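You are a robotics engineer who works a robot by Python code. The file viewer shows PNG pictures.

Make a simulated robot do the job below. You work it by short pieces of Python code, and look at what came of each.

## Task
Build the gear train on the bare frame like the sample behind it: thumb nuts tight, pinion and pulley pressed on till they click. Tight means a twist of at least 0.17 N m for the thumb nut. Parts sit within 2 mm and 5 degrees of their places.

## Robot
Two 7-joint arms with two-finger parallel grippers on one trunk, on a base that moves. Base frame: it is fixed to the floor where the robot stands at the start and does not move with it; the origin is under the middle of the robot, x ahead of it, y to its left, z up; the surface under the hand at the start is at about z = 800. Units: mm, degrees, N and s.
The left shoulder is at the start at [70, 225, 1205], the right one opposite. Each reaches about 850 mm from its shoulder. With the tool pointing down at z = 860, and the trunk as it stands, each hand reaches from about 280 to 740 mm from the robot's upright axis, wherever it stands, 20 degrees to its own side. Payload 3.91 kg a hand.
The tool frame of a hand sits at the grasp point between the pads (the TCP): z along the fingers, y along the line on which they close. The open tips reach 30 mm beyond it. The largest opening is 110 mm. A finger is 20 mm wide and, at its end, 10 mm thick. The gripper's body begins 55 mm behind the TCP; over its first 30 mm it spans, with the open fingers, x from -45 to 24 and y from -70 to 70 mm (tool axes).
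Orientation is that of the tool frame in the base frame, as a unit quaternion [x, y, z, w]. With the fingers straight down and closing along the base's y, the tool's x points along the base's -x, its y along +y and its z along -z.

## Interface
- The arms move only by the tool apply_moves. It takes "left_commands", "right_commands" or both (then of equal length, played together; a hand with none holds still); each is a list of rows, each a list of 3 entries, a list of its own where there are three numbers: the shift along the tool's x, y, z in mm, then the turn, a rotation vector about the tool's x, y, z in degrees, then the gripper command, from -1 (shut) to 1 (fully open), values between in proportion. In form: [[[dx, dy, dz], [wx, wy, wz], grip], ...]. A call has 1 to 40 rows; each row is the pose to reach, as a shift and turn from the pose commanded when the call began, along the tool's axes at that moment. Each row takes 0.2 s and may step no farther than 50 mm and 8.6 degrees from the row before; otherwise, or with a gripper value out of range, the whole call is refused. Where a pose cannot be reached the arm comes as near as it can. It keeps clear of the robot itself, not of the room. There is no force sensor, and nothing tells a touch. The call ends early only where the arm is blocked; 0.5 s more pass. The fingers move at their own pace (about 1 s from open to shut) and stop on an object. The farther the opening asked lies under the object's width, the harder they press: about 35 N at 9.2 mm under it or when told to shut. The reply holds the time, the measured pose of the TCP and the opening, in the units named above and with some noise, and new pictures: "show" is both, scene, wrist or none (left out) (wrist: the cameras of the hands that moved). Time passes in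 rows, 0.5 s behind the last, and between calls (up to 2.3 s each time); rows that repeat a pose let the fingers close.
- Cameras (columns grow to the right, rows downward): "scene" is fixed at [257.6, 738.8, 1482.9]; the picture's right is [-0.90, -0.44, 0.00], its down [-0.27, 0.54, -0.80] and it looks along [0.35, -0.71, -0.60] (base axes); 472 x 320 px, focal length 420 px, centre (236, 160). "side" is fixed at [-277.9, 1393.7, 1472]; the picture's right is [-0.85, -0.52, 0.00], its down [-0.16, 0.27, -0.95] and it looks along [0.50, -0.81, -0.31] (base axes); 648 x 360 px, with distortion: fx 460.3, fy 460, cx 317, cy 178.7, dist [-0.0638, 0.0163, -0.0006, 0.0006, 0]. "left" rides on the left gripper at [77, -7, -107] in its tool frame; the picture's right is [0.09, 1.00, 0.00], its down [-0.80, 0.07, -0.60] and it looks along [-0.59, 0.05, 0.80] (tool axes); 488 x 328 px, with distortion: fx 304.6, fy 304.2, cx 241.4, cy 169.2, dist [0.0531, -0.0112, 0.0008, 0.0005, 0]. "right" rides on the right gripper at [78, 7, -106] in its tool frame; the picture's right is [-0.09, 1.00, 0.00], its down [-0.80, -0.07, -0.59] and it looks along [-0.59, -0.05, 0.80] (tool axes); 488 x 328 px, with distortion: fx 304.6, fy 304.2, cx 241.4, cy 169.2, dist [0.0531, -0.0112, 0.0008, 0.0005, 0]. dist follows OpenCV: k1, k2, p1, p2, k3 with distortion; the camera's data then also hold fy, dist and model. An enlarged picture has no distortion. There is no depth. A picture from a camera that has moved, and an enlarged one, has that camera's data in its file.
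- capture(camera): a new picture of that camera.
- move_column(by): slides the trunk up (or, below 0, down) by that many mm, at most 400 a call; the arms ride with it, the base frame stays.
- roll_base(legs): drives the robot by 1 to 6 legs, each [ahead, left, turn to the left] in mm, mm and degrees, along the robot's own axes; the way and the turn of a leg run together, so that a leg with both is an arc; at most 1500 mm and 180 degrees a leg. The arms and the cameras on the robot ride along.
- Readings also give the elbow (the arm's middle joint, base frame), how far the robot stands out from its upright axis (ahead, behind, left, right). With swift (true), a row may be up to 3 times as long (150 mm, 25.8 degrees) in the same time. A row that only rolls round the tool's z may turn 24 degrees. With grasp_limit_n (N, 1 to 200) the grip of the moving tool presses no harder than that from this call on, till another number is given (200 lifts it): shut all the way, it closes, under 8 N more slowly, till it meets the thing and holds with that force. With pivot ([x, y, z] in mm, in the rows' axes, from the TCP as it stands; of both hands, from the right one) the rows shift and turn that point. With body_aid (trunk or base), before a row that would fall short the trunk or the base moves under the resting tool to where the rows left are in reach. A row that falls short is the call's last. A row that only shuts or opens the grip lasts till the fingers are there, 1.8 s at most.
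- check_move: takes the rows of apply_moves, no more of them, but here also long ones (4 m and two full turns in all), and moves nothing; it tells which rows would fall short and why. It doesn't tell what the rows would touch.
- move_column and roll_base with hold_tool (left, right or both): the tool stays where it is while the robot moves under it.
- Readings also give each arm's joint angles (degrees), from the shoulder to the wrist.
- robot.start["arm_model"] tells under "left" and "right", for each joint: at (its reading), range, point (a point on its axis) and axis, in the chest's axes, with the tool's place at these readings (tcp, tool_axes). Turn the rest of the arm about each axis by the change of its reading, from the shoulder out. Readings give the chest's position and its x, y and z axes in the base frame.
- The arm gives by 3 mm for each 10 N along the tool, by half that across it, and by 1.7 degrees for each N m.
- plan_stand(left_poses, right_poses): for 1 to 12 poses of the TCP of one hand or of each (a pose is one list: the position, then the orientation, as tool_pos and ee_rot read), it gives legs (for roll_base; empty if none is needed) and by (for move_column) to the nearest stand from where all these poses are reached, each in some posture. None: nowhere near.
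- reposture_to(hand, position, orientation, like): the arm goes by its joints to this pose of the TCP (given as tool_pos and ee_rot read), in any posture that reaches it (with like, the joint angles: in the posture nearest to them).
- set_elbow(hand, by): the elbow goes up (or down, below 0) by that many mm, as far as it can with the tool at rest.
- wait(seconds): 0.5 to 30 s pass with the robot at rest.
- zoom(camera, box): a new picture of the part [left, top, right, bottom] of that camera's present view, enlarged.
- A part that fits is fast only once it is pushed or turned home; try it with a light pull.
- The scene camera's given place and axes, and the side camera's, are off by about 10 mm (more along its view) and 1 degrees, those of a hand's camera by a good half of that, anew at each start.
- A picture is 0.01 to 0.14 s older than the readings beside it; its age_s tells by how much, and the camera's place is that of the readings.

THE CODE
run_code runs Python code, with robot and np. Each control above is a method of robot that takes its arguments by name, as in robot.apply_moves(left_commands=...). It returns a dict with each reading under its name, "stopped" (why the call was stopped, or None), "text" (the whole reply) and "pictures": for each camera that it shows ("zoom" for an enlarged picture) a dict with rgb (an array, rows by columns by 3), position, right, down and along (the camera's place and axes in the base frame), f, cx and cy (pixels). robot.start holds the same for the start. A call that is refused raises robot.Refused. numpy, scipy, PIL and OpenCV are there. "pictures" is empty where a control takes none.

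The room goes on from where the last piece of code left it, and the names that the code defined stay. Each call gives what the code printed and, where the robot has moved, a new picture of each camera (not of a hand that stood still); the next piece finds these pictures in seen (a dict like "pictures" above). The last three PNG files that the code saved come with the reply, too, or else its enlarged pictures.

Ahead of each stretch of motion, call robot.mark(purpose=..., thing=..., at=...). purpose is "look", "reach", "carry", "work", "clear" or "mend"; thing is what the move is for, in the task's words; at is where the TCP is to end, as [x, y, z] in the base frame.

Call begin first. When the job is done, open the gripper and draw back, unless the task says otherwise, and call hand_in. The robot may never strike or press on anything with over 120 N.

Request:
begin()

```text
The code runs in /workdir/runs/start0.
t: 0.0
left_tool_pos: [499.8, 157.8, 1123.5]
left_ee_rot: [0.0, 1.0, -0.001, 0.0]
left_gripper_width: 110.1
left_joint angles: [133.8, 28.3, -118.3, 92.9, -83.7, 37.1, 147.1]
left_elbow: [273.1, 350.6, 1389.1]
right_tool_pos: [422.0, -277.9, 1135.5]
right_ee_rot: [0.0, 1.0, 0.0, 0.001]
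right_gripper_width: 109.9
right_joint angles: [-15.1, 139.8, 30.6, 114.0, -72.0, 45.2, 142.3]
right_elbow: [147.4, -409.2, 1429.0]
trunk travel left (down, up): [-700.0, 240.0]
robot x, y, heading: [1.3, 3.7, -0.2]
stands out: [551.0, 265.0, 429.0, 492.0]
chest position: [3.8, -0.8, 1204.1]
chest axes: [[1.0, 0.0, -0.0038], [0.0, 1.0, 0.0005], [0.0038, -0.0005, 1.0]]
at 0 s; pictures: scene, right, left, side
```

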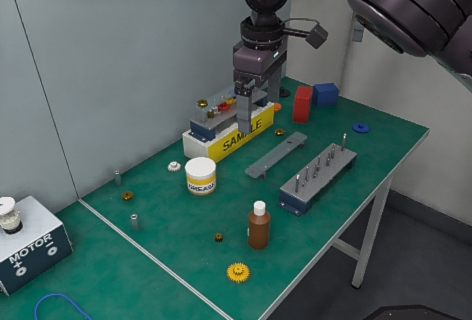

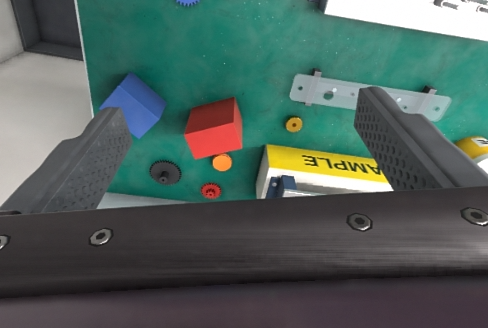

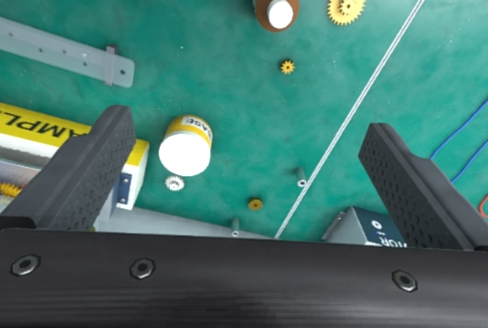

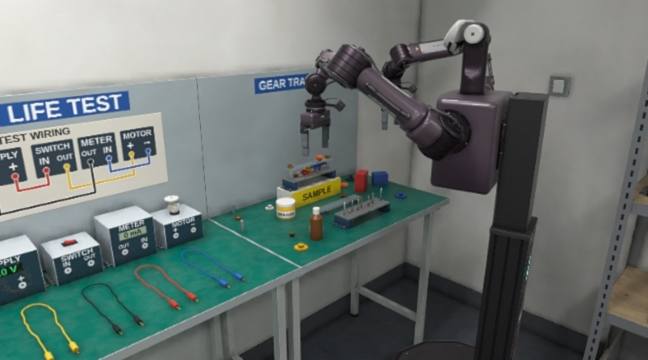

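```python
from PIL import Image
import os
print(robot.start.keys())
print(robot.start['arm_model'])
for k,v in robot.start['pictures'].items():
    print(k,{a:b for a,b in v.items() if a!='rgb'})
def Z(cam,box,name):
    r=robot.zoom(camera=cam,box=box)
    p=r['pictures']['zoom']
    Image.fromarray(p['rgb']).save(name+'.png')
    return p
zs=Z('scene',[175,75,295,165],'z_sample')
zf=Z('scene',[255,125,375,225],'z_frame')
zd=Z('side',[270,145,350,205],'z_side_sample')
print({a:b for a,b in zs.items() if a!='rgb'}, zs['rgb'].shape)
```

```text
dict_keys(['stopped', 'text', 't', 'left_tool_pos', 'left_ee_rot', 'left_gripper_width', 'left_joint angles', 'left_elbow', 'right_tool_pos', 'right_ee_rot', 'right_gripper_width', 'right_joint angles', 'right_elbow', 'trunk travel left (down, up)', 'robot x, y, heading', 'stands out', 'chest position', 'chest axes', 'pictures', 'arm_model'])
{'left': {'at': [133.77, 28.26, -118.31, 92.93, -83.74, 37.14, 147.07], 'range': [[-66.0, 170.0], [-23.0, 147.0], [-147.0, 147.0], [2.0, 144.0], [-84.0, 84.0], [-115.0, 115.0], [-172.0, 172.0]], 'point': [[65.4, 155.6, 0.4], [65.5, 225.6, 0.3], [122.5, 268.2, 55.4], [268.2, 352.2, 182.7], [451.4, 133.3, 171.4], [489.8, 157.9, 111.8], [490.1, 157.8, 56.8]], 'axis': [[0.0, -1.0, 0.0005], [-0.6945, 0.0004, 0.7195], [-0.6338, -0.4737, -0.6115], [0.4498, 0.4174, -0.7896], [-0.6651, -0.4335, -0.6081], [-0.5435, 0.8394, -0.004], [-0.0066, 0.0005, 1.0]], 'slides': [False, False, False, False, False, False, False], 'tcp': [491.0, 157.8, -78.2], 'tool_axes': [[-1.0, 0.0001, -0.0066], [0.0001, 1.0, -0.0005], [0.0066, -0.0005, -1.0]]}, 'right': {'at': [-15.15, 139.79, 30.6, 114.04, -71.99, 45.16, 142.31], 'range': [[-66.0, 170.0], [-23.0, 147.0], [-147.0, 147.0], [2.0, 144.0], [-84.0, 84.0], [-115.0, 115.0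], [-172.0, 172.0]], 'point': [[65.4, -154.4, 0.5], [65.4, -224.4, 0.6], [83.2, -282.5, 67.0], [142.8, -410.2, 223.9], [369.5, -242.7, 177.4], [412.0, -275.3, 124.8], [412.3, -275.3, 69.8]], 'axis': [[0.0, -1.0, 0.0005], [-0.9662, 0.0001, 0.2577], [0.1968, -0.6452, 0.7382], [-0.3487, 0.6576, 0.6678], [0.553, -0.4309, 0.7131], [0.6118, 0.791, 0.0035], [0.0067, -0.0007, -1.0]], 'slides': [False, False, False, False, False, False, False], 'tcp': [413.2, -275.4, -65.2], 'tool_axes': [[-1.0, 0.0005, -0.0067], [0.0005, 1.0, -0.0007], [0.0067, -0.0007, -1.0]]}}
scene {'position': array([ 257.6,  738.8, 1482.9]), 'right': array([-0.897 , -0.4421,  0.    ]), 'down': array([-0.2673,  0.5423, -0.7965]), 'along': array([ 0.3521, -0.7145, -0.6046]), 'f': 420.4, 'cx': 236.0, 'cy': 160.0, 'age_s': 0.025}
right {'position': array([ 343. , -270. , 1243.1]), 'right': array([ 8.680e-02,  9.962e-01, -3.000e-04]), 'down': array([ 0.8015, -0.0697,  0.594 ]), 'along': array([ 0.5918, -0.0518, -0.8044]), 'f': 304.6, 'cx': 241.4, 'cy': 169.2, 'fy': 304.2, 'dist': array([ 0.0531, -0.0112,  0.0008,  0.0005,  0.    ]), 'model': 'radial', 'age_s': 0.027}
left {'position': array([ 422.6,  150.2, 1230.8]), 'right': array([-0.0867,  0.9962,  0.    ]), 'down': array([0.8018, 0.0697, 0.5935]), 'along': array([ 0.5913,  0.0515, -0.8048]), 'f': 304.6, 'cx': 241.4, 'cy': 169.2, 'fy': 304.2, 'dist': array([ 0.0531, -0.0112,  0.0008,  0.0005,  0.    ]), 'model': 'radial', 'age_s': 0.033}
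side {'position': array([-277.9, 1393.7, 1472. ]), 'right': array([-0.8524, -0.5229,  0.    ]), 'down': array([-0.1632,  0.266 , -0.9501]), 'along': array([ 0.4967, -0.8098, -0.3121]), 'f': 460.3, 'cx': 317.0, 'cy': 178.7, 'fy': 460.0, 'dist': array([-0.0638,  0.0163, -0.0006,  0.0006,  0.    ]), 'model': 'radial', 'age_s': 0.034}
{'position': array([ 257.6,  738.8, 1482.9]), 'right': array([-0.897 , -0.4421,  0.    ]), 'down': array([-0.2673,  0.5423, -0.7965]), 'along': array([ 0.3521, -0.7145, -0.6046]), 'f': 1494.8, 'cx': 239.6, 'cy': 302.2, 'age_s': 0.025} (320, 472, 3)
at 0 s; pictures: z_sample.png, z_frame.png, z_side_sample.png
```

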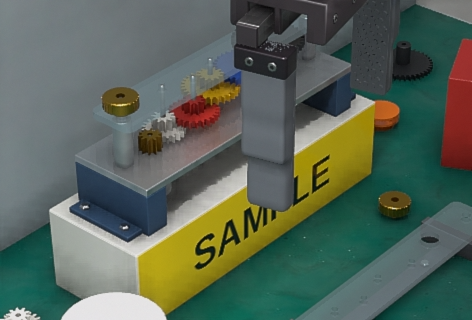

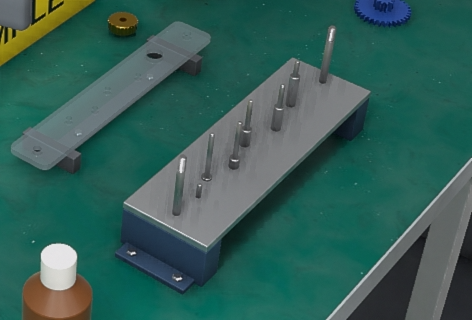

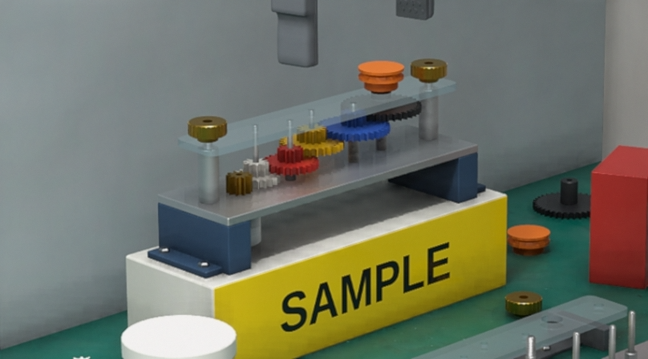

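```python
a=Z('side',[285,158,325,182],'a')
b=Z('side',[300,150,340,174],'b')
c=Z('scene',[190,92,240,127],'c')
print(a['f'],b['f'],c['f'])
```

```text
6878.1 6878.1 3843.6
at 0 s; pictures: a.png, b.png, c.png
```

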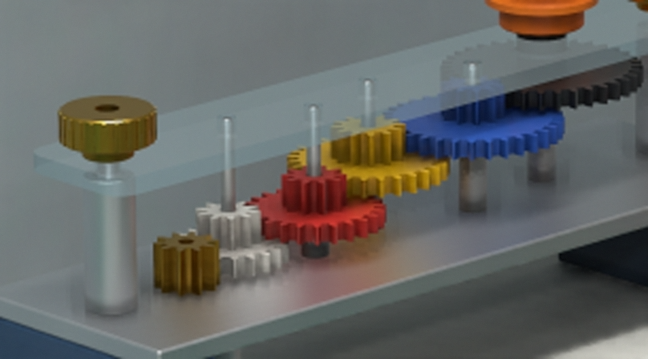

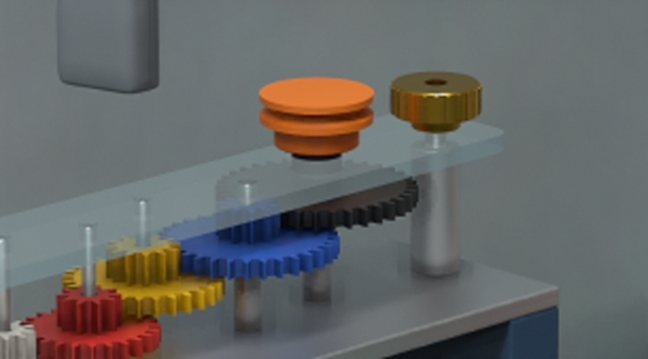

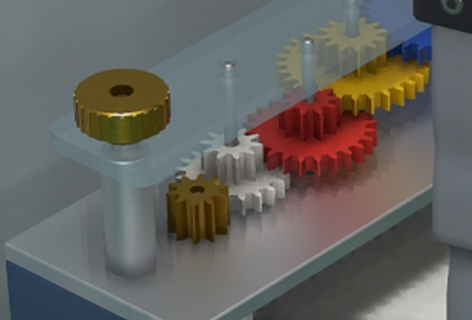

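```python
a=Z('scene',[280,160,335,197],'a')
b=Z('scene',[305,128,365,168],'b')
c=Z('scene',[240,125,315,185],'c')
```

```text
at 0 s; pictures: a.png, b.png, c.png
```

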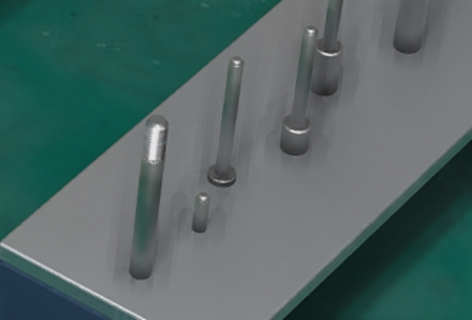

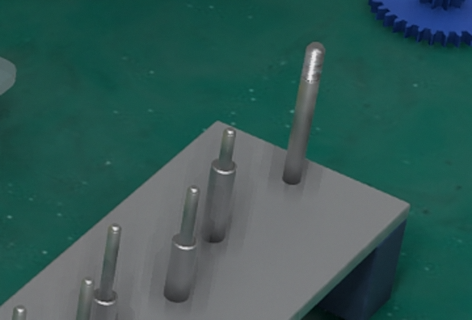

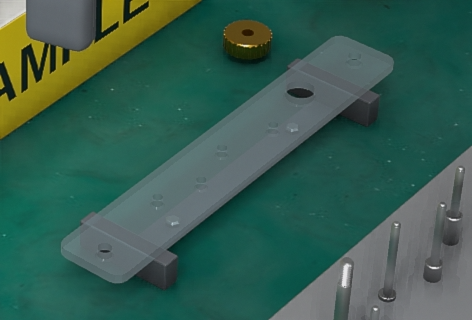

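```python
a=Z('scene',[100,155,190,240],'a')
b=Z('scene',[195,220,275,290],'b')
c=Z('right',[130,130,310,210],'c')
```

```text
at 0 s; pictures: a.png, b.png, c.png
```

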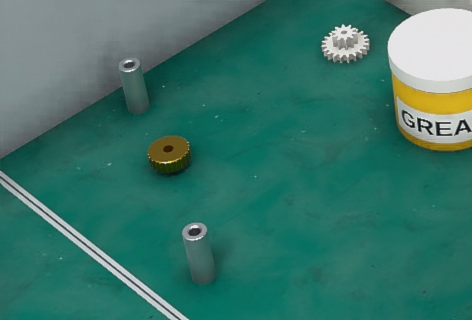

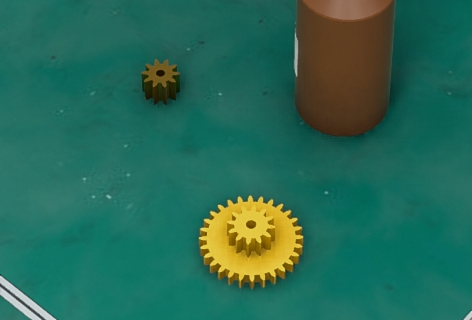

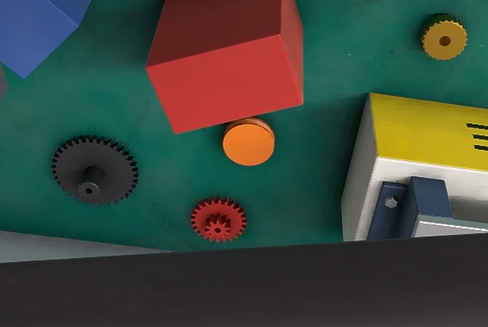

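```python
import cv2, pickle
from scipy.spatial.transform import Rotation as Rot
from scipy.optimize import least_squares
np.set_printoptions(precision=2,suppress=True,linewidth=150)
def camR(p):
    R=np.array([p['right'],p['down'],p['along']],float).T
    u,s,vt=np.linalg.svd(R); return u@vt
def norm_xy(p,uv):
    uv=np.array(uv,float).reshape(-1,2)
    K=np.array([[p['f'],0,p['cx']],[0,p.get('fy',p['f']),p['cy']],[0,0,1]])
    if 'dist' in p:
        return cv2.undistortPoints(uv.reshape(-1,1,2),K,np.array(p['dist'])).reshape(-1,2)
    return (uv-[p['cx'],p['cy']])/[K[0,0],K[1,1]]
def ray(p,uv):
    n=norm_xy(p,uv)[0]; d=camR(p)@np.array([n[0],n[1],1]); return np.array(p['position'],float),d/np.linalg.norm(d)
def onz(p,uv,z):
    o,d=ray(p,uv); return o+d*(z-o[2])/d[2]
def proj(p,X):
    X=np.array(X,float).reshape(-1,3); c=(X-p['position'])@camR(p)
    K=np.array([[p['f'],0,p['cx']],[0,p.get('fy',p['f']),p['cy']],[0,0,1]])
    return cv2.projectPoints(c,np.zeros(3),np.zeros(3),K,np.array(p.get('dist',np.zeros(5)),float))[0].reshape(-1,2)
def tri(obs):
    A=np.zeros((3,3));b=np.zeros(3)
    for p,uv in obs:
        o,d=ray(p,uv);M=np.eye(3)-np.outer(d,d);A+=M;b+=M@o
    return np.linalg.solve(A,b)
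S=robot.start['pictures']
for n,uv,z in [('pinion',(219,236),812),('white',(174,165),810),('yellow',(238,270),812),('blue',(360,127),808),('black',(283,93),805),('pulley',(276,105),812),('sp1',(117,172),835),('sp2',(134,215),835),('nut1',(127,194),812),('nut2',(279,130),812),('grease',(201,166),850),('bottle',(260,206),900)]:
    print(n,onz(S['scene'],uv,z))
for n,uv,z in [('pinion',(288,67),812),('white',(175,184),810),('yellow',(346,7),812),('sp1',(236,233),835),('sp2',(302,183),835),('nut1',(255,204),812),('grease',(185,153),850),('bottle',(281,12),900)]:
    print('L',n,onz(S['left'],uv,z))
for n,uv,z in [('black',(165,173),805),('pulley',(222,162),812),('red',(211,191),810),('nut2',(294,124),812),('blue',(187,0),808)]:
    print('R',n,onz(S['right'],uv,z))
a=Z('right',[285,60,460,130],'a')
b=Z('right',[310,0,488,60],'b')
c=Z('left',[0,10,150,100],'c')
```

```text
pinion [562.37 202.37 812.  ]
white [784.91  34.4  810.  ]
yellow [486.93 264.58 812.  ]
blue [ 392.72 -366.09  808.  ]
black [ 675.46 -468.    805.  ]
pulley [ 662.15 -370.65  812.  ]
sp1 [875.59 146.14 835.  ]
sp2 [746.42 248.62 835.  ]
nut1 [822.24 181.25 812.  ]
nut2 [ 599.86 -239.07  812.  ]
grease [692.2   50.46 850.  ]
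bottle [486.51 165.49 900.  ]
L pinion [552.22 225.17 812.  ]
L white [774.52  62.47 810.  ]
L yellow [475.92 281.83 812.  ]
L sp1 [864.82 178.36 835.  ]
L sp2 [733.12 278.57 835.  ]
L nut1 [808.47 209.23 812.  ]
L grease [679.68  88.1  850.  ]
L bottle [473.68 193.08 900.  ]
R black [ 661.81 -435.9   805.  ]
R pulley [ 641.78 -329.83  812.  ]
R red [ 707.08 -358.76  810.  ]
R nut2 [ 578.66 -207.17  812.  ]
R blue [ 395.84 -342.78  808.  ]
at 0 s; pictures: a.png, b.png, c.png
```

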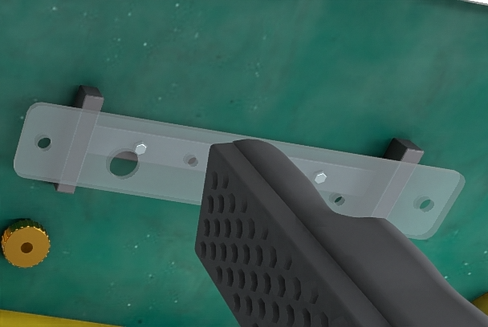

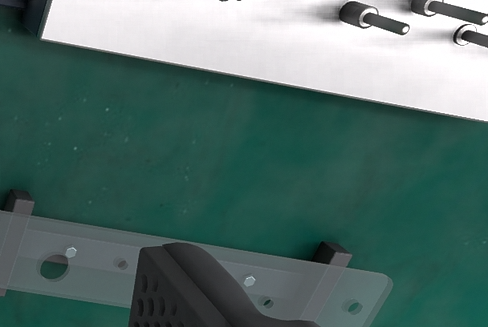

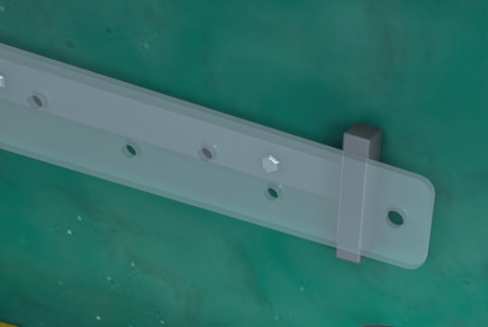

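```python
from PIL import ImageDraw
def zoomc(cam,uv,hw):
    W,H={'scene':(472,320),'side':(648,360),'left':(488,328),'right':(488,328)}[cam]
    hh=hw*H/W
    u,v=uv
    u=min(max(u,hw),W-hw); v=min(max(v,hh),H-hh)
    r=robot.zoom(camera=cam,box=[float(u-hw),float(v-hh),float(u+hw),float(v+hh)])
    p=r['pictures']['zoom']; p['cam']=cam; p['read']={k:r[k] for k in r if k not in('pictures','text')}
    return p
def crop(p,c,half,scale=1):
    # sub-picture with own intrinsics
    x0=int(round(c[0]-half));y0=int(round(c[1]-half))
    M=np.array([[scale,0,-x0*scale+(scale-1)/2],[0,scale,-y0*scale+(scale-1)/2]],float)
    q=dict(p); q['rgb']=cv2.warpAffine(p['rgb'],M,(int(2*half*scale),int(2*half*scale)),flags=cv2.INTER_CUBIC)
    q['f']=p['f']*scale
    if 'fy' in p:q['fy']=p['fy']*scale
    q['cx']=p['cx']*scale+M[0,2];q['cy']=p['cy']*scale+M[1,2]
    return q
def montage(ps,names,fn,cols=4,grid=50,marks=None):
    h,w=ps[0]['rgb'].shape[:2]
    h=max(p['rgb'].shape[0] for p in ps);w=max(p['rgb'].shape[1] for p in ps)
    rows=(len(ps)+cols-1)//cols
    im=Image.new('RGB',(w*cols,h*rows))
    for i,(p,n) in enumerate(zip(ps,names)):
        t=Image.fromarray(p['rgb']).copy();d=ImageDraw.Draw(t)
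        if grid:
            for x in range(0,w,grid):d.line([x,0,x,5],fill='yellow')
            for y in range(0,h,grid):d.line([0,y,5,y],fill='yellow')
        d.text((8,8),str(n),fill='yellow')
        if marks and marks[i] is not None:
            for m in np.array(marks[i]).reshape(-1,2):
                d.point([(m[0],m[1])],fill='magenta') if len(marks[i])>20 else (d.line([m[0]-4,m[1],m[0]+4,m[1]],fill='magenta'),d.line([m[0],m[1]-4,m[0],m[1]+4],fill='magenta'))
        im.paste(t,((i%cols)*w,(i//cols)*h))
    im.save(fn)
T={}
def tiles(cam,d,hw,fn,cols=5):
    ps=[]
    for n,uv in d.items():
        p=zoomc(cam,uv,hw)
        c=proj(p,onz(S[cam],uv,810))[0]
        q=crop(p,c,100);T[cam,n]=q;ps.append(q)
    montage(ps,list(d),fn,cols)
tiles('scene',dict(pinion=(219,236),white=(174,165),yellow=(238,270),blue=(360,127),black=(283,92),pulley=(276,105),sp1=(117,176),sp2=(134,220),nut1=(127,194),nut2=(279,130),plL=(256.5,172),plR=(299,135.5),big=(290.5,142),studL=(298,176),studR=(345,135)),39,'a.png')
tiles('left',dict(pinion=(288,67),white=(175,184),yellow=(346,10),sp1=(236,230),sp2=(302,180),nut1=(255,204),plL=(122,71),bottle=(281,12),grease=(185,153)),40,'b.png')
tiles('right',dict(black=(165,173),pulley=(222,162),red=(211,191),nut2=(294,124),plR=(300.5,87),big=(329,95),plL=(437,109),blue=(187,5)),40,'c.png')
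print(robot.zoom(camera='left',box=[0,0,100,100]).keys())
```

```text
dict_keys(['stopped', 'text', '3.33 times; it has an f, cx and cy of its own', 'pictures'])
at 0 s; pictures: a.png, b.png, c.png
```

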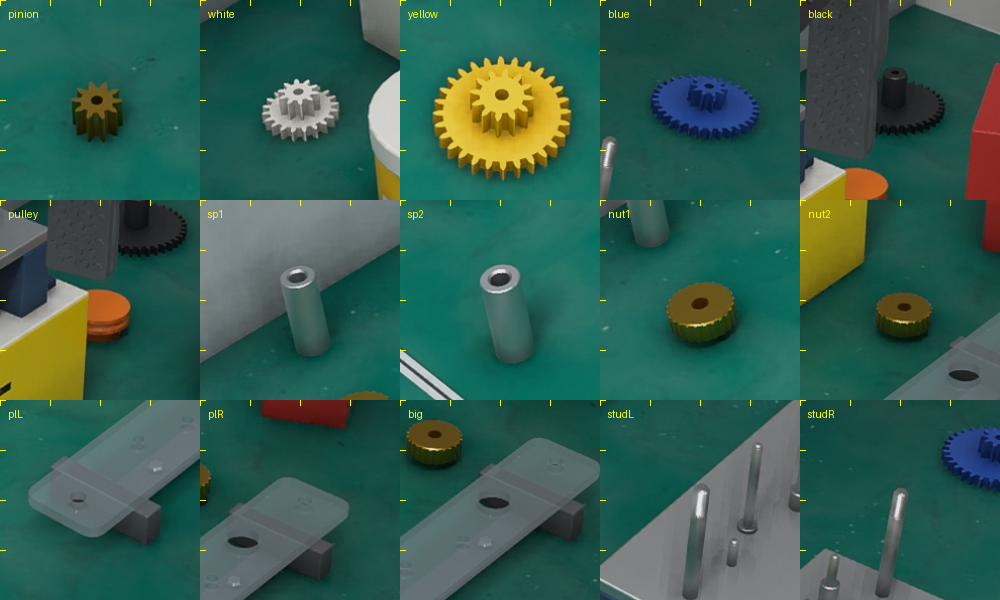

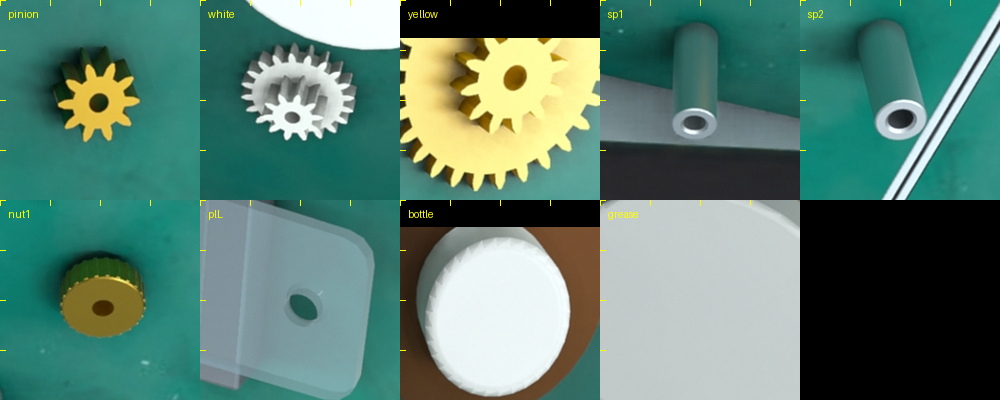

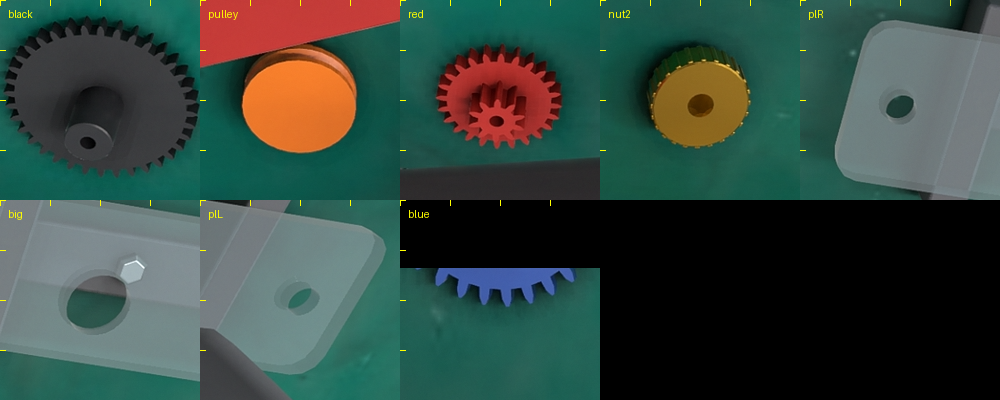

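```python
P0=dict(pinion=[552,225,812],white=[774,62,810],yellow=[476,282,812],blue=[385,-340,808],black=[662,-436,812],pulley=[642,-330,812],sp1=[865,178,820],sp2=[733,278,820],nut1=[808,209,812],nut2=[579,-207,812],red=[707,-359,810])
d={n:proj(S['side'],X)[0] for n,X in P0.items()}
print(d)
sd=Z('side',[225,165,415,265],'b')
fr1=zoomc('side',(362,208),32); fr2=zoomc('scene',(320,168),48)
Image.fromarray(cv2.resize(fr1['rgb'],None,fx=2,fy=2,interpolation=cv2.INTER_CUBIC)).save('a.png')
Image.fromarray(cv2.resize(fr2['rgb'],None,fx=2,fy=2,interpolation=cv2.INTER_CUBIC)).save('c.png')
```

```text
{'pinion': array([288.7 , 231.75]), 'white': array([266.05, 204.88]), 'yellow': array([297.96, 243.29]), 'blue': array([397.85, 193.23]), 'black': array([350.22, 175.9 ]), 'pulley': array([343.19, 182.8 ]), 'sp1': array([228.51, 207.3 ]), 'sp2': array([237.62, 223.63]), 'nut1': array([234.57, 214.93]), 'nut2': array([342.43, 193.34]), 'red': array([333.73, 179.12])}
at 0 s; pictures: b.png, a.png, c.png
```

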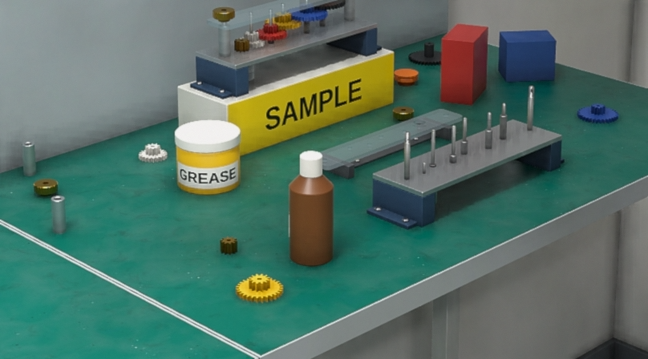

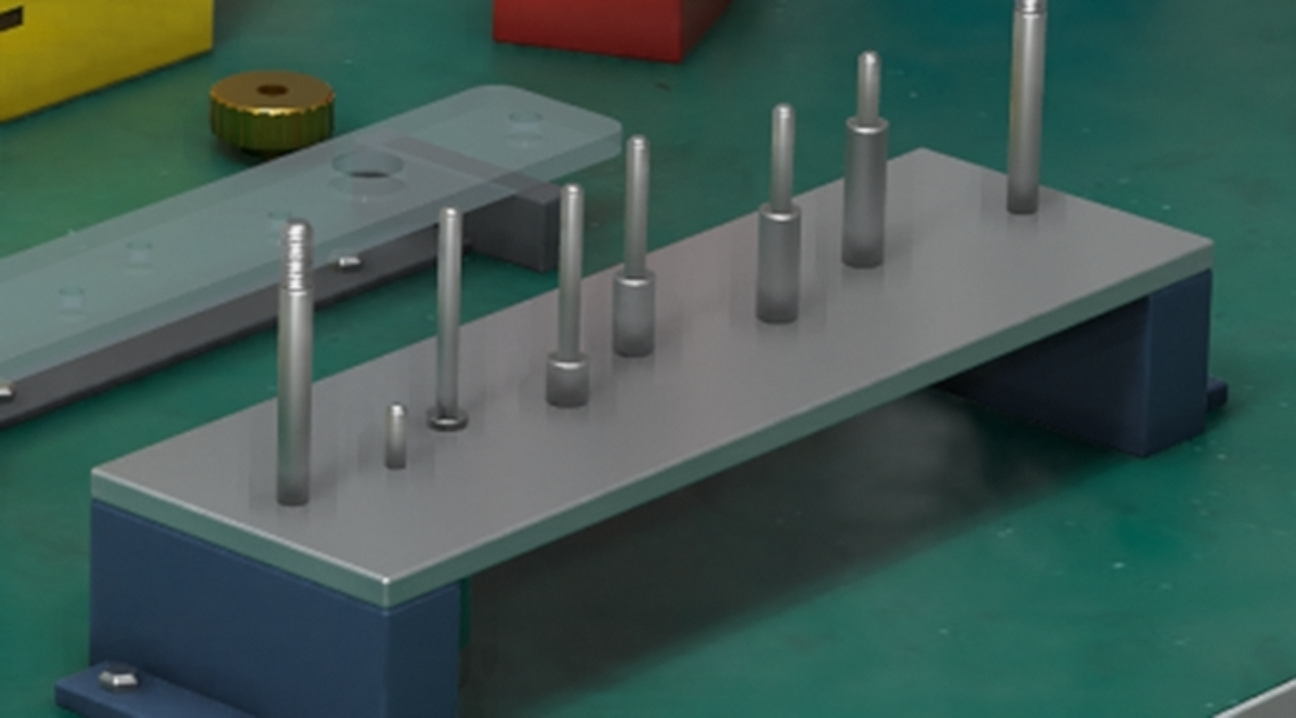

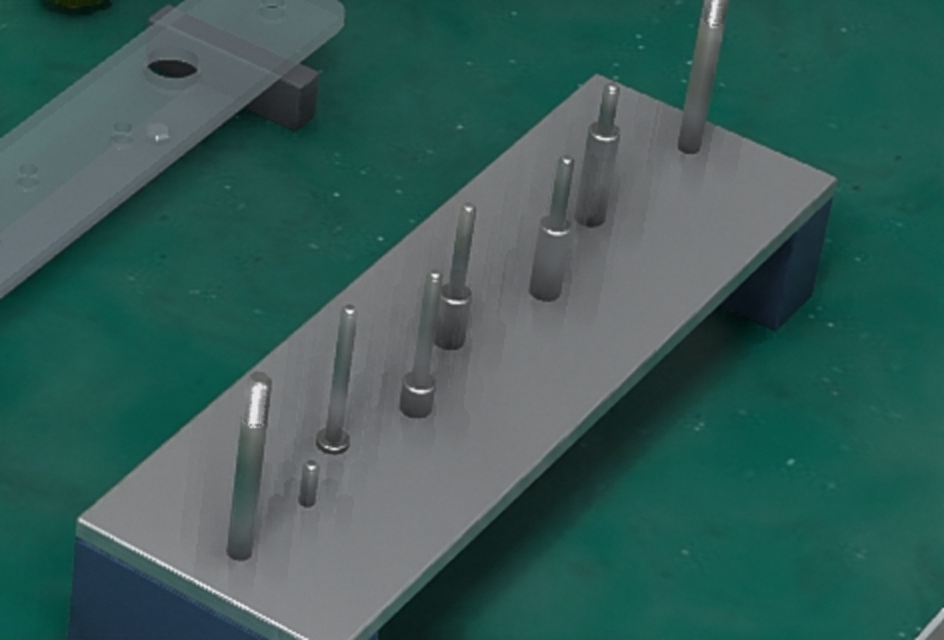

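```python
def up(p,s):
    q=dict(p); q['rgb']=cv2.resize(p['rgb'],None,fx=s,fy=s,interpolation=cv2.INTER_CUBIC)
    q['f']=p['f']*s;q['cx']=(p['cx']+.5)*s-.5;q['cy']=(p['cy']+.5)*s-.5
    if 'fy' in p:q['fy']=p['fy']*s
    return q
OBS=[] # cam, poseid, R, pos, name, normxy, sigma(rad)
def add(cam,pid,p,d,sig=1.5):
    for n,uv in d.items():
        OBS.append(dict(cam=cam,pid=pid,R=camR(p),o=np.array(p['position'],float),n=n,xy=norm_xy(p,uv)[0],s=sig/p['f']))
for n,uv in dict(pinion=(96.7,100.3),white=(98.5,91.5),yellow=(101.5,95),blue=(108.5,86.5),black=(95.5,73.5),sp1=(97.5,77),sp2=(100,79),nut1=(100,103.5),nut2=(104,107),plL=(78,96.5),plR=(103,102),big=(93.5,103),studL=(102,87),studR=(100.5,90)).items(): add('scene',0,T['scene',n],{n:uv},1)
for n,uv in dict(pinion=(99,102.5),white=(92,117.5),yellow=(115,77.5),sp1=(95,123),sp2=(100.5,121.5),nut1=(103,108),plL=(104,108.5)).items(): add('left',0,T['left',n],{n:uv},1)
for n,uv in dict(black=(88,143),pulley=(99,106.5),red=(96.5,121),nut2=(100.5,105),plR=(97,107),big=(93,105),plL=(97,99)).items(): add('right',0,T['right',n],{n:uv},1)
add('side',0,sd,dict(pinion=(229,240),white=(152.5,145.5),yellow=(259.5,277),blue=(598,105),black=(429,43),pulley=(406,72),sp1=(28,143),sp2=(58,198),nut1=(46,184),nut2=(403,110),studR=(531,86)),1)
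add('side',0,up(fr1,2),dict(studL=(297,221),p0=(397,404),p1=(450,209),p2=(572,185),p3=(638,137),p4=(783,104),p5=(869,53),A=(93,469),B=(387,579),C=(1212,241),D=(923,149),nut2=(272,90),big=(367,164),plR=(526,120)),2)
add('scene',0,up(fr2,2),dict(p0=(311,463),p1=(349,308),p2=(435,273),p3=(469,206),p4=(567,158),p5=(611,87),A=(78,519),C=(836,179),D=(598,74),big=(173,66),plR=(272,6)),1.5)
CAMS=['scene','side','left','right']
def bundle(extra=None,pri={},verbose=True):
    names=sorted({o['n'] for o in OBS}); pids=sorted({(o['cam'],o['pid']) for o in OBS if o['cam'] in('left','right')},key=str)
    X0=[]
    for n in names:
        if n in PT: X0.append(PT[n]);continue
        o=[o for o in OBS if o['n']==n][0]; d=o['R']@np.r_[o['xy'],1]; X0.append(o['o']+d*(830-o['o'][2])/d[2])
    ni={n:i for i,n in enumerate(names)};pi={p:i for i,p in enumerate(pids)}
    ci=np.array([CAMS.index(o['cam']) for o in OBS]);qi=np.array([pi.get((o['cam'],o['pid']),len(pids)) for o in OBS]);xi=np.array([ni[o['n']] for o in OBS])
    Rs=np.array([o['R'] for o in OBS]);os_=np.array([o['o'] for o in OBS]);xy=np.array([o['xy'] for o in OBS]);sg=np.array([o['s'] for o in OBS])
    def un(x): return x[:24].reshape(4,6),x[24:24+6*len(pids)].reshape(-1,6),x[24+6*len(pids):].reshape(-1,3)
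    def f(x,parts=False):
        c,q,X=un(x);q1=np.vstack([q,np.zeros(6)])
        e=c[ci]+q1[qi]
        v=np.einsum('nij,ni->nj',Rs,X[xi]-os_)-e[:,3:]
        v=Rot.from_rotvec(np.radians(e[:,:3])).inv().apply(v)
        r=(v[:,:2]/v[:,2:]-xy)/sg[:,None]
        if parts:return r
        sc=np.array([[.7]*3+[7,7,14]]*2+[[.4]*3+[3,3,5]]*2)
        out=[r.ravel(),(c/sc).ravel(),(q/np.array([POSN[0]]*3+[POSN[1]]*3)).ravel()]
        D={n:X[i] for n,i in ni.items()}
        if extra: out.append(np.array(extra(D,c),float).ravel())
        return np.concatenate(out)
    x0=np.r_[np.array([CAL[c] for c in CAMS]).ravel(),np.zeros(6*len(pids)),np.ravel(X0)]
    s=least_squares(f,x0,loss='soft_l1',f_scale=2.0,x_scale='jac')
    c,q,X=un(s.x); cov=np.linalg.pinv(s.jac.T@s.jac); sd_=np.sqrt(np.diag(cov)); cs,qs,Xs=un(sd_)
    for i,k in enumerate(CAMS): CAL[k]=c[i]
    for n,i in ni.items(): PT[n]=X[i]
    for p,i in pi.items(): POSE[p]=q[i]
    r=f(s.x,True)
    if verbose:
        print('rms',np.sqrt((r**2).mean()))
        for i,k in enumerate(CAMS):print(k,c[i],'+-',cs[i])
        for n,i in ni.items():print(n,X[i],Xs[i])
        for o,e in zip(OBS,r):
            if np.abs(e).max()>3:print('outlier',o['cam'],o['pid'],o['n'],e)
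PT={};CAL={c:np.zeros(6) for c in CAMS};POSE={};POSN=[0.05,0.2]
def extra0(D,c):
    z=lambda n:D[n][2]
    return [(z('sp1')-z('sp2'))/.1,(z('nut1')-z('nut2'))/.1,(z('plL')-z('plR'))/.1,(z('big')-z('plR'))/.1,(z('studL')-z('studR'))/.2,
      (z('white')-z('yellow'))/.2,(z('red')-z('yellow'))/.2,(z('blue')-z('yellow'))/.2]+[(z(k)-z('A'))/.1 for k in 'BCD']+[(z(k)-z('p1'))/.2 for k in ('p2','p3','p4')]
bundle(extra0)
for i in range(4):
    r=robot.capture(camera='left'); print({k:v for k,v in r.items() if k not in('pictures',)}, r['pictures']['left']['position'],r['pictures']['left']['along'].tolist())
```

```text
rms 0.44689645505983416
scene [ -0.59  -0.47  -0.03   9.41   1.87 -11.33] +- [0.16 0.18 0.18 3.67 3.73 6.17]
side [ 0.22 -0.24  0.2  -1.01 -1.79 -5.71] +- [ 0.13  0.19  0.15  5.25  4.48 11.41]
left [ 0.01 -0.56  0.45 -0.97 -1.26  1.24] +- [0.24 0.32 0.21 2.61 2.54 3.37]
right [-0.31  0.03  0.08  1.1   2.16  1.84] +- [0.33 0.31 0.18 2.86 2.8  3.66]
A [483.19  47.79 839.92] [3.2  2.95 4.18]
B [414.11  65.16 839.92] [3.09 3.06 4.18]
C [ 356.18 -163.34  839.92] [3.17 3.24 4.18]
D [ 425.16 -181.63  839.91] [3.29 3.33 4.18]
big [ 537.32 -159.43  821.71] [3.47 3.03 4.28]
black [ 667.96 -434.68  825.87] [4.67 5.02 4.87]
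blue [ 382.86 -341.57  816.28] [3.51 3.97 4.33]
nut1 [807.82 202.67 814.9 ] [4.75 3.56 4.4 ]
nut2 [ 584.6  -206.28  814.91] [3.71 3.28 4.4 ]
p0 [437.19  18.1  851.9 ] [3.11 3.03 4.14]
p1 [438.35  -3.35 882.53] [3.1  2.95 3.96]
p2 [424.62 -25.11 882.53] [3.09 2.97 3.96]
p3 [425.49 -53.85 882.54] [3.12 3.01 3.97]
p4 [410.02 -83.26 882.57] [3.12 3.06 3.97]
p5 [ 408.6  -117.25  882.57] [3.18 3.33 4.04]
pinion [552.15 220.22 814.42] [3.37 3.06 4.35]
plL [573.68   0.27 821.72] [3.47 3.02 4.29]
plR [ 522.28 -199.98  821.71] [3.47 3.13 4.29]
pulley [ 646.48 -328.77  817.67] [4.36 4.05 4.82]
red [ 716.99 -359.19  816.27] [4.83 4.38 4.33]
sp1 [861.09 168.87 838.95] [5.07 3.59 4.26]
sp2 [730.73 270.92 838.95] [4.21 3.56 4.26]
studL [444.61  43.41 893.88] [3.1  3.04 3.94]
studR [ 394.22 -158.81  893.89] [3.2  3.42 3.94]
white [773.56  54.85 816.26] [4.61 3.37 4.33]
yellow [475.53 279.59 816.27] [3.18 3.19 4.32]
{'stopped': None, 'text': 'taken', 'taken': ''} [ 422.6  150.2 1230.8] [0.5913, 0.0515, -0.8048]
{'stopped': None, 'text': 'taken', 'taken': ''} [ 422.6  150.2 1230.8] [0.5913, 0.0515, -0.8048]
{'stopped': None, 'text': 'taken', 'taken': ''} [ 422.6  150.2 1230.8] [0.5913, 0.0515, -0.8048]
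{'stopped': None, 'text': 'taken', 'taken': ''} [ 422.6  150.2 1230.8] [0.5913, 0.0515, -0.8048]
at 0 s; pictures: none, as the robot has not moved
```

```python
def fix(p,cam=None,pid=None):
    cam=cam or p['cam']; e=CAL[cam]+(POSE.get((cam,pid),0) if pid is not None else 0)
    R=camR(p); q=dict(p); R2=R@Rot.from_rotvec(np.radians(e[:3])).as_matrix()
    q['position']=np.array(p['position'])+R@e[3:]; q['right'],q['down'],q['along']=R2.T; return q
sc=fix(S['scene'],'scene'); si=fix(S['side'],'side'); L0=fix(S['left'],'left');R0=fix(S['right'],'right')
for n,uv in dict(wall1=(80,199),wall2=(287,76),corner=(429,128),front=(260,319),sampA=(185,152),sampB=(207,168),sampC=(274,122)).items(): print(n,onz(sc,uv,802))
print('redbox top',[onz(R0,uv,875) for uv in [(184,131),(236,121),(242,147),(194,159)]])
a=zoomc('side',(470,150),150); Image.fromarray(a['rgb']).save('a.png')
b=zoomc('side',(318,110),70); Image.fromarray(up(b,2)['rgb']).save('b.png')
c=zoomc('scene',(275,75),100); Image.fromarray(up(c,2)['rgb']).save('c.png')
```

```text
wall1 [909.56 254.54 802.  ]
wall2 [ 700.3  -566.09  802.  ]
corner [ 203.68 -434.9   802.  ]
front [397.36 350.2  802.  ]
sampA [784.98 -16.1  802.  ]
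sampB [696.43  17.82 802.  ]
sampC [ 625.09 -263.69  802.  ]
redbox top [array([ 547.27, -365.75,  875.  ]), array([ 538.2 , -293.02,  875.  ]), array([ 580.23, -288.55,  875.  ]), array([ 594.85, -360.59,  875.  ])]
at 0 s; pictures: a.png, b.png, c.png
```

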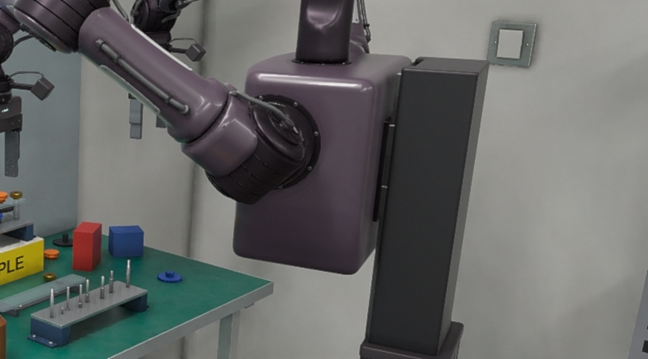

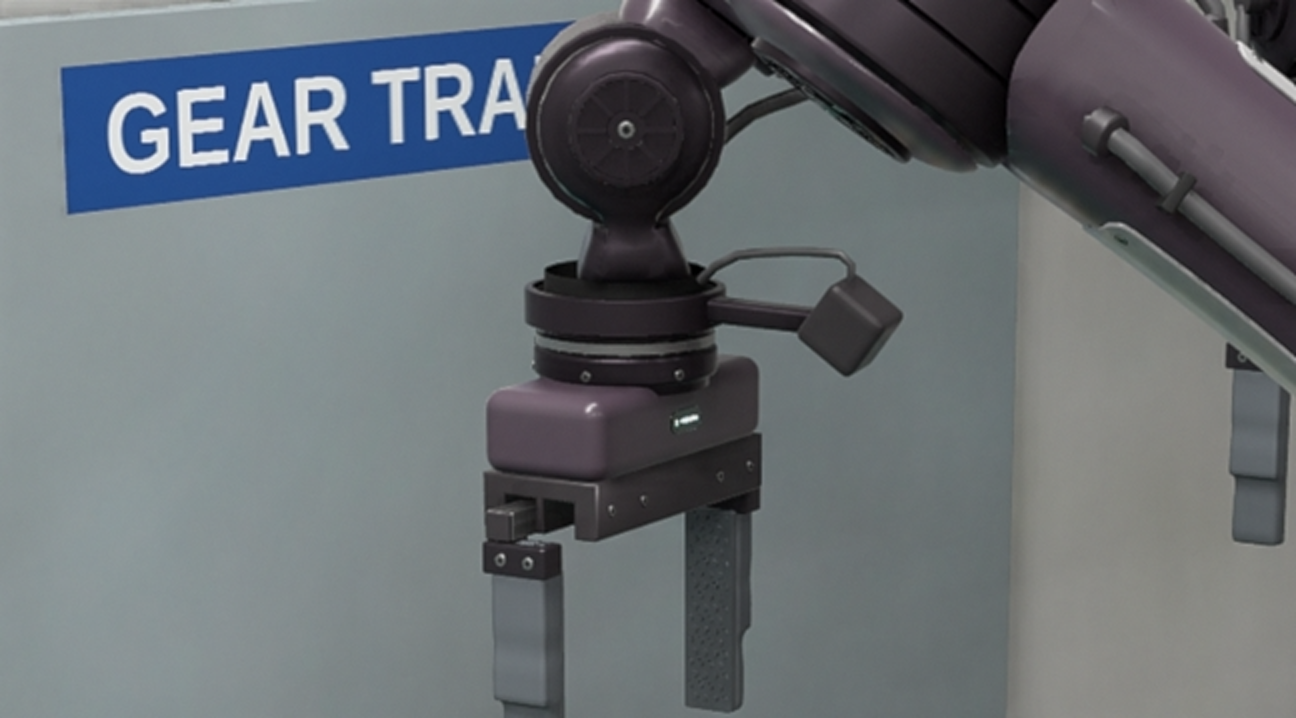

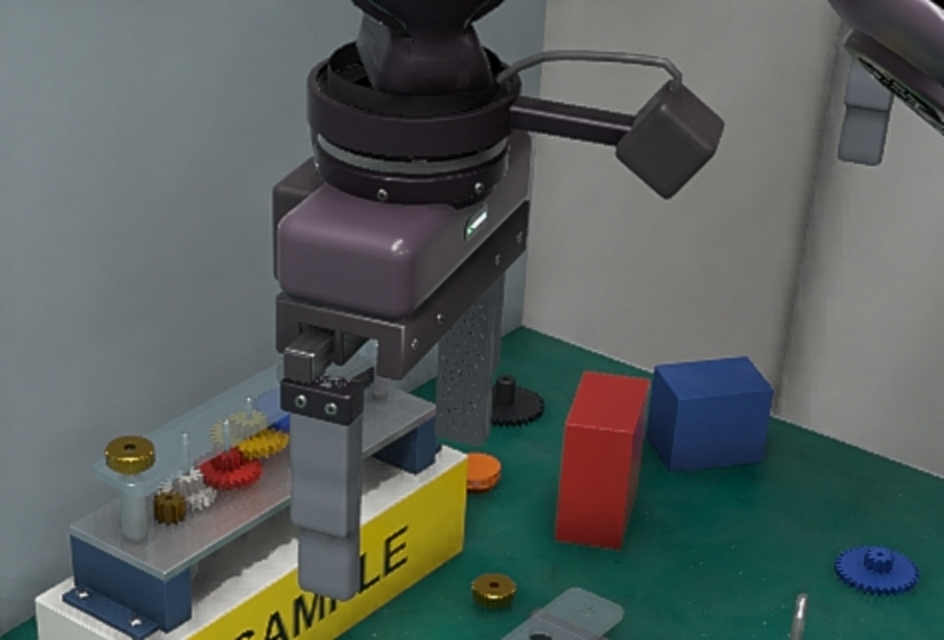

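```python
AM=robot.start['arm_model']
def fk(h,q,full=False):
    m=AM[h];R=np.eye(3);t=np.zeros(3);pts=[];axs=[]
    for i in range(7):
        a=np.array(m['axis'][i]);a=a/np.linalg.norm(a);p=np.array(m['point'][i])
        pts.append(R@p+t);axs.append(R@a)
        Ri=Rot.from_rotvec(a*np.radians(q[i]-m['at'][i])).as_matrix()
        t=R@(p-Ri@p)+t;R=R@Ri
    P=R@np.array(m['tcp'])+t;Rt=R@np.array(m['tool_axes']).T
    return (P,Rt,np.array(pts),np.array(axs)) if full else (P,Rt)
R0t=np.diag([-1.,1,-1])
def ori(yaw,tilt=0):
    # yaw about base z (ccw), tilt>0: fingertips lean away from the camera side (towards -x tool)
    return Rot.from_euler('z',yaw,degrees=True).as_matrix()@R0t@Rot.from_euler('y',-tilt,degrees=True).as_matrix()
print(ori(0,20))
def quat(R): return Rot.from_matrix(R).as_quat()
def pose7(p,R): return [float(x) for x in np.r_[p,quat(R)]]
def tcp_for(tip,R,d=30): return np.array(tip,float)-R[:,2]*d
Lp=[((552,220,806),ori(-60)),((774,55,809),ori(-14)),((476,280,809),ori(-60)),((861,169,822),ori(-14,22)),((731,271,822),ori(-14)),((808,203,806),ori(-14)),
    ((437,18,845),ori(-104)),((425,-54,865),ori(-104)),((445,43,890),ori(-104)),((394,-159,865),ori(-60)),((394,-159,930),ori(-60))]
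Rp=[((717,-359,809),ori(-14,15)),((383,-342,809),ori(40)),((668,-435,812),ori(-14)),((585,-206,806),ori(76)),((646,-329,808),ori(-14)),((548,-100,812),ori(76)),
    ((425,-25,856),ori(76,15)),((425,-25,930),ori(76,15)),((410,-83,870),ori(76)),((394,-159,890),ori(76))]
r=robot.plan_stand(left_poses=[pose7(tcp_for(p,R),R) for p,R in Lp],right_poses=[pose7(tcp_for(p,R),R) for p,R in Rp]);print(r)
af=fix(a,'side')
def ony(p,uv,y):
    o,d=ray(p,uv);return o+d*(y-o[1])/d[1]
for uv in [(234,250),(358,272),(248,70),(372,85)]: print(ony(af,uv,125))
```

```text
[[-0.94  0.    0.34]
 [ 0.    1.    0.  ]
 [-0.34  0.   -0.94]]
{'stopped': None, 'text': 'legs: [[225.0, 0.0, 0.0], [0.0, 0.0, -15.0]]\nby: 100.0', 'legs': [[225.0, 0.0, 0.0], [0.0, 0.0, -15.0]], 'by': 100.0, 'pictures': {}}
[ 111.94  125.   1043.11]
[ -56.15  125.   1041.31]
[ 111.48  125.   1295.05]
[ -46.55  125.   1287.34]
at 0 s; pictures: scene, side
```

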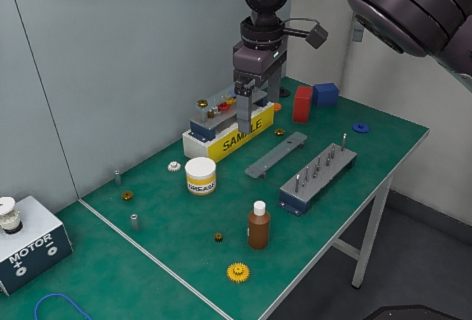

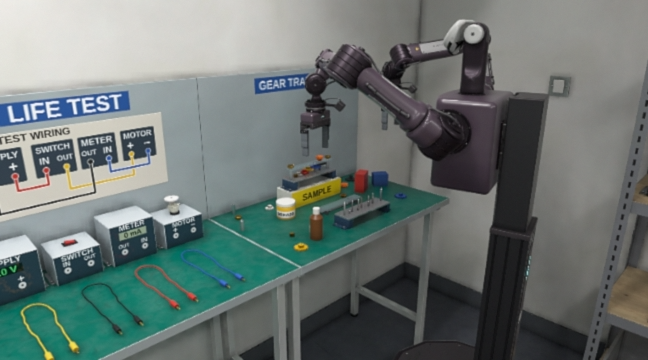

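```python
def ik(h,P,R,q0,it=60,null=0.3):
    # P,R in chest frame
    rg=np.array(AM[h]['range']);q=np.array(q0,float);mid=rg.mean(1);hw=(rg[:,1]-rg[:,0])/2
    for k in range(it):
        p,Rt,pts,axs=fk(h,q,True)
        e=np.r_[(P-p)/300,Rot.from_matrix(R@Rt.T).as_rotvec()]
        J=np.vstack([np.cross(axs,p-pts).T/300,axs.T])
        Ji=J.T@np.linalg.inv(J@J.T+1e-3*np.eye(6))
        g=-((q-mid)/hw)**7
        dq=Ji@e+(np.eye(7)-np.linalg.pinv(J)@J)@g*null*(k<it-10)
        dq=np.degrees(dq);dq*=min(1,15/max(1e-9,np.abs(dq).max()))
        q=np.clip(q+dq,rg[:,0],rg[:,1])
    p,Rt,pts,axs=fk(h,q,True)
    return q,np.linalg.norm(P-p),np.degrees(np.linalg.norm(Rot.from_matrix(R@Rt.T).as_rotvec())),pts
def test(stand,lists):
    bx,by,hd,zc=stand;Rb=Rot.from_euler('z',hd,degrees=True).as_matrix()
    for h,Ls in lists:
        for p,R in Ls:
            P=Rb.T@(tcp_for(p,R)-[bx+8,by,zc]);q,e,a,pts=ik(h,P,Rb.T@R,AM[h]['at'])
            print(h[0],p,np.round(q),round(e,1),round(a,1),'elbow',np.round(pts[3]))
for st in [(140,0,-10,1204)]:
    print(st);test(st,[('left',Lp),('right',Rp)])
```

```text
(140, 0, -10, 1204)
l (552, 220, 806) [  86.   69. -107.  119.  -72.  -11.   89.] 0.0 0.0 elbow [190. 499. -15.]
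l (774, 55, 809) [  87.   15. -110.   50.  -72.   11.  123.] 0.0 0.0 elbow [359. 285. -20.]
l (476, 280, 809) [ 66.  90. -91. 132. -71. -16.  79.] 0.0 0.0 elbow [ 84. 526.  -9.]
l (861, 169, 822) [ 77.  40. -89.  62. -58. -11. 105.] 0.0 0.0 elbow [303. 403. -53.]
l (731, 271, 822) [  92.   52. -110.   76.  -72.    6.  111.] 0.0 0.0 elbow [266. 449.  -1.]
l (808, 203, 806) [  86.   27. -111.   43.  -72.   14.  105.] 0.0 0.0 elbow [340. 347. -24.]
l (437, 18, 845) [ 102.   22. -116.  131.  -67.   -5.  101.] 0.0 0.0 elbow [346. 321.  51.]
l (425, -54, 865) [ 107.    7. -113.  123.  -64.    3.  109.] 0.0 0.0 elbow [355. 242.  80.]
l (445, 43, 890) [ 111.   29. -115.  137.  -67.    3.  100.] 0.0 0.0 elbow [321. 356.  90.]
l (394, -159, 865) [ 100.  -12. -105.  104.  -71.    5.  155.] 0.0 0.0 elbow [352. 146.  44.]
l (394, -159, 930) [ 112.  -10. -100.  107.  -70.   16.  158.] 0.0 0.0 elbow [338. 154. 106.]
r (717, -359, 809) [-66. 147.  35.  79. -37.  10. 150.] 90.3 9.6 elbow [ 307. -378.   91.]
r (383, -342, 809) [-46. 121.  10. 134. -46.  -9.  96.] 0.0 0.0 elbow [ 194. -478.   98.]
r (668, -435, 812) [-66. 147.  27.  68. -41.  32. 140.] 76.9 8.9 elbow [ 307. -380.   90.]
r (585, -206, 806) [-66. 147.  47. 100. -51.  10.  78.] 90.0 12.2 elbow [ 308. -376.   94.]
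r (646, -329, 808) [-66. 147.  37.  82. -47.  21. 150.] 73.1 9.0 elbow [ 307. -378.   92.]
r (548, -100, 812) [-66. 147.  56. 108. -55.   5.  94.] 148.2 21.1 elbow [ 308. -374.   97.]
r (425, -25, 856) [-66. 147.  61. 133. -47.  -9. 112.] 104.7 16.3 elbow [ 308. -373.   99.]
r (425, -25, 930) [-66. 147.  74. 135. -57.   3. 117.] 57.6 10.7 elbow [ 307. -372.  103.]
r (410, -83, 870) [-66. 147.  66. 133. -64.   1. 117.] 88.6 17.4 elbow [ 307. -372.  101.]
r (394, -159, 890) [-63. 147.  59. 142. -63.   2. 109.] 3.5 1.6 elbow [ 303. -373.  109.]
at 0 s; pictures: none, as the robot has not moved
```

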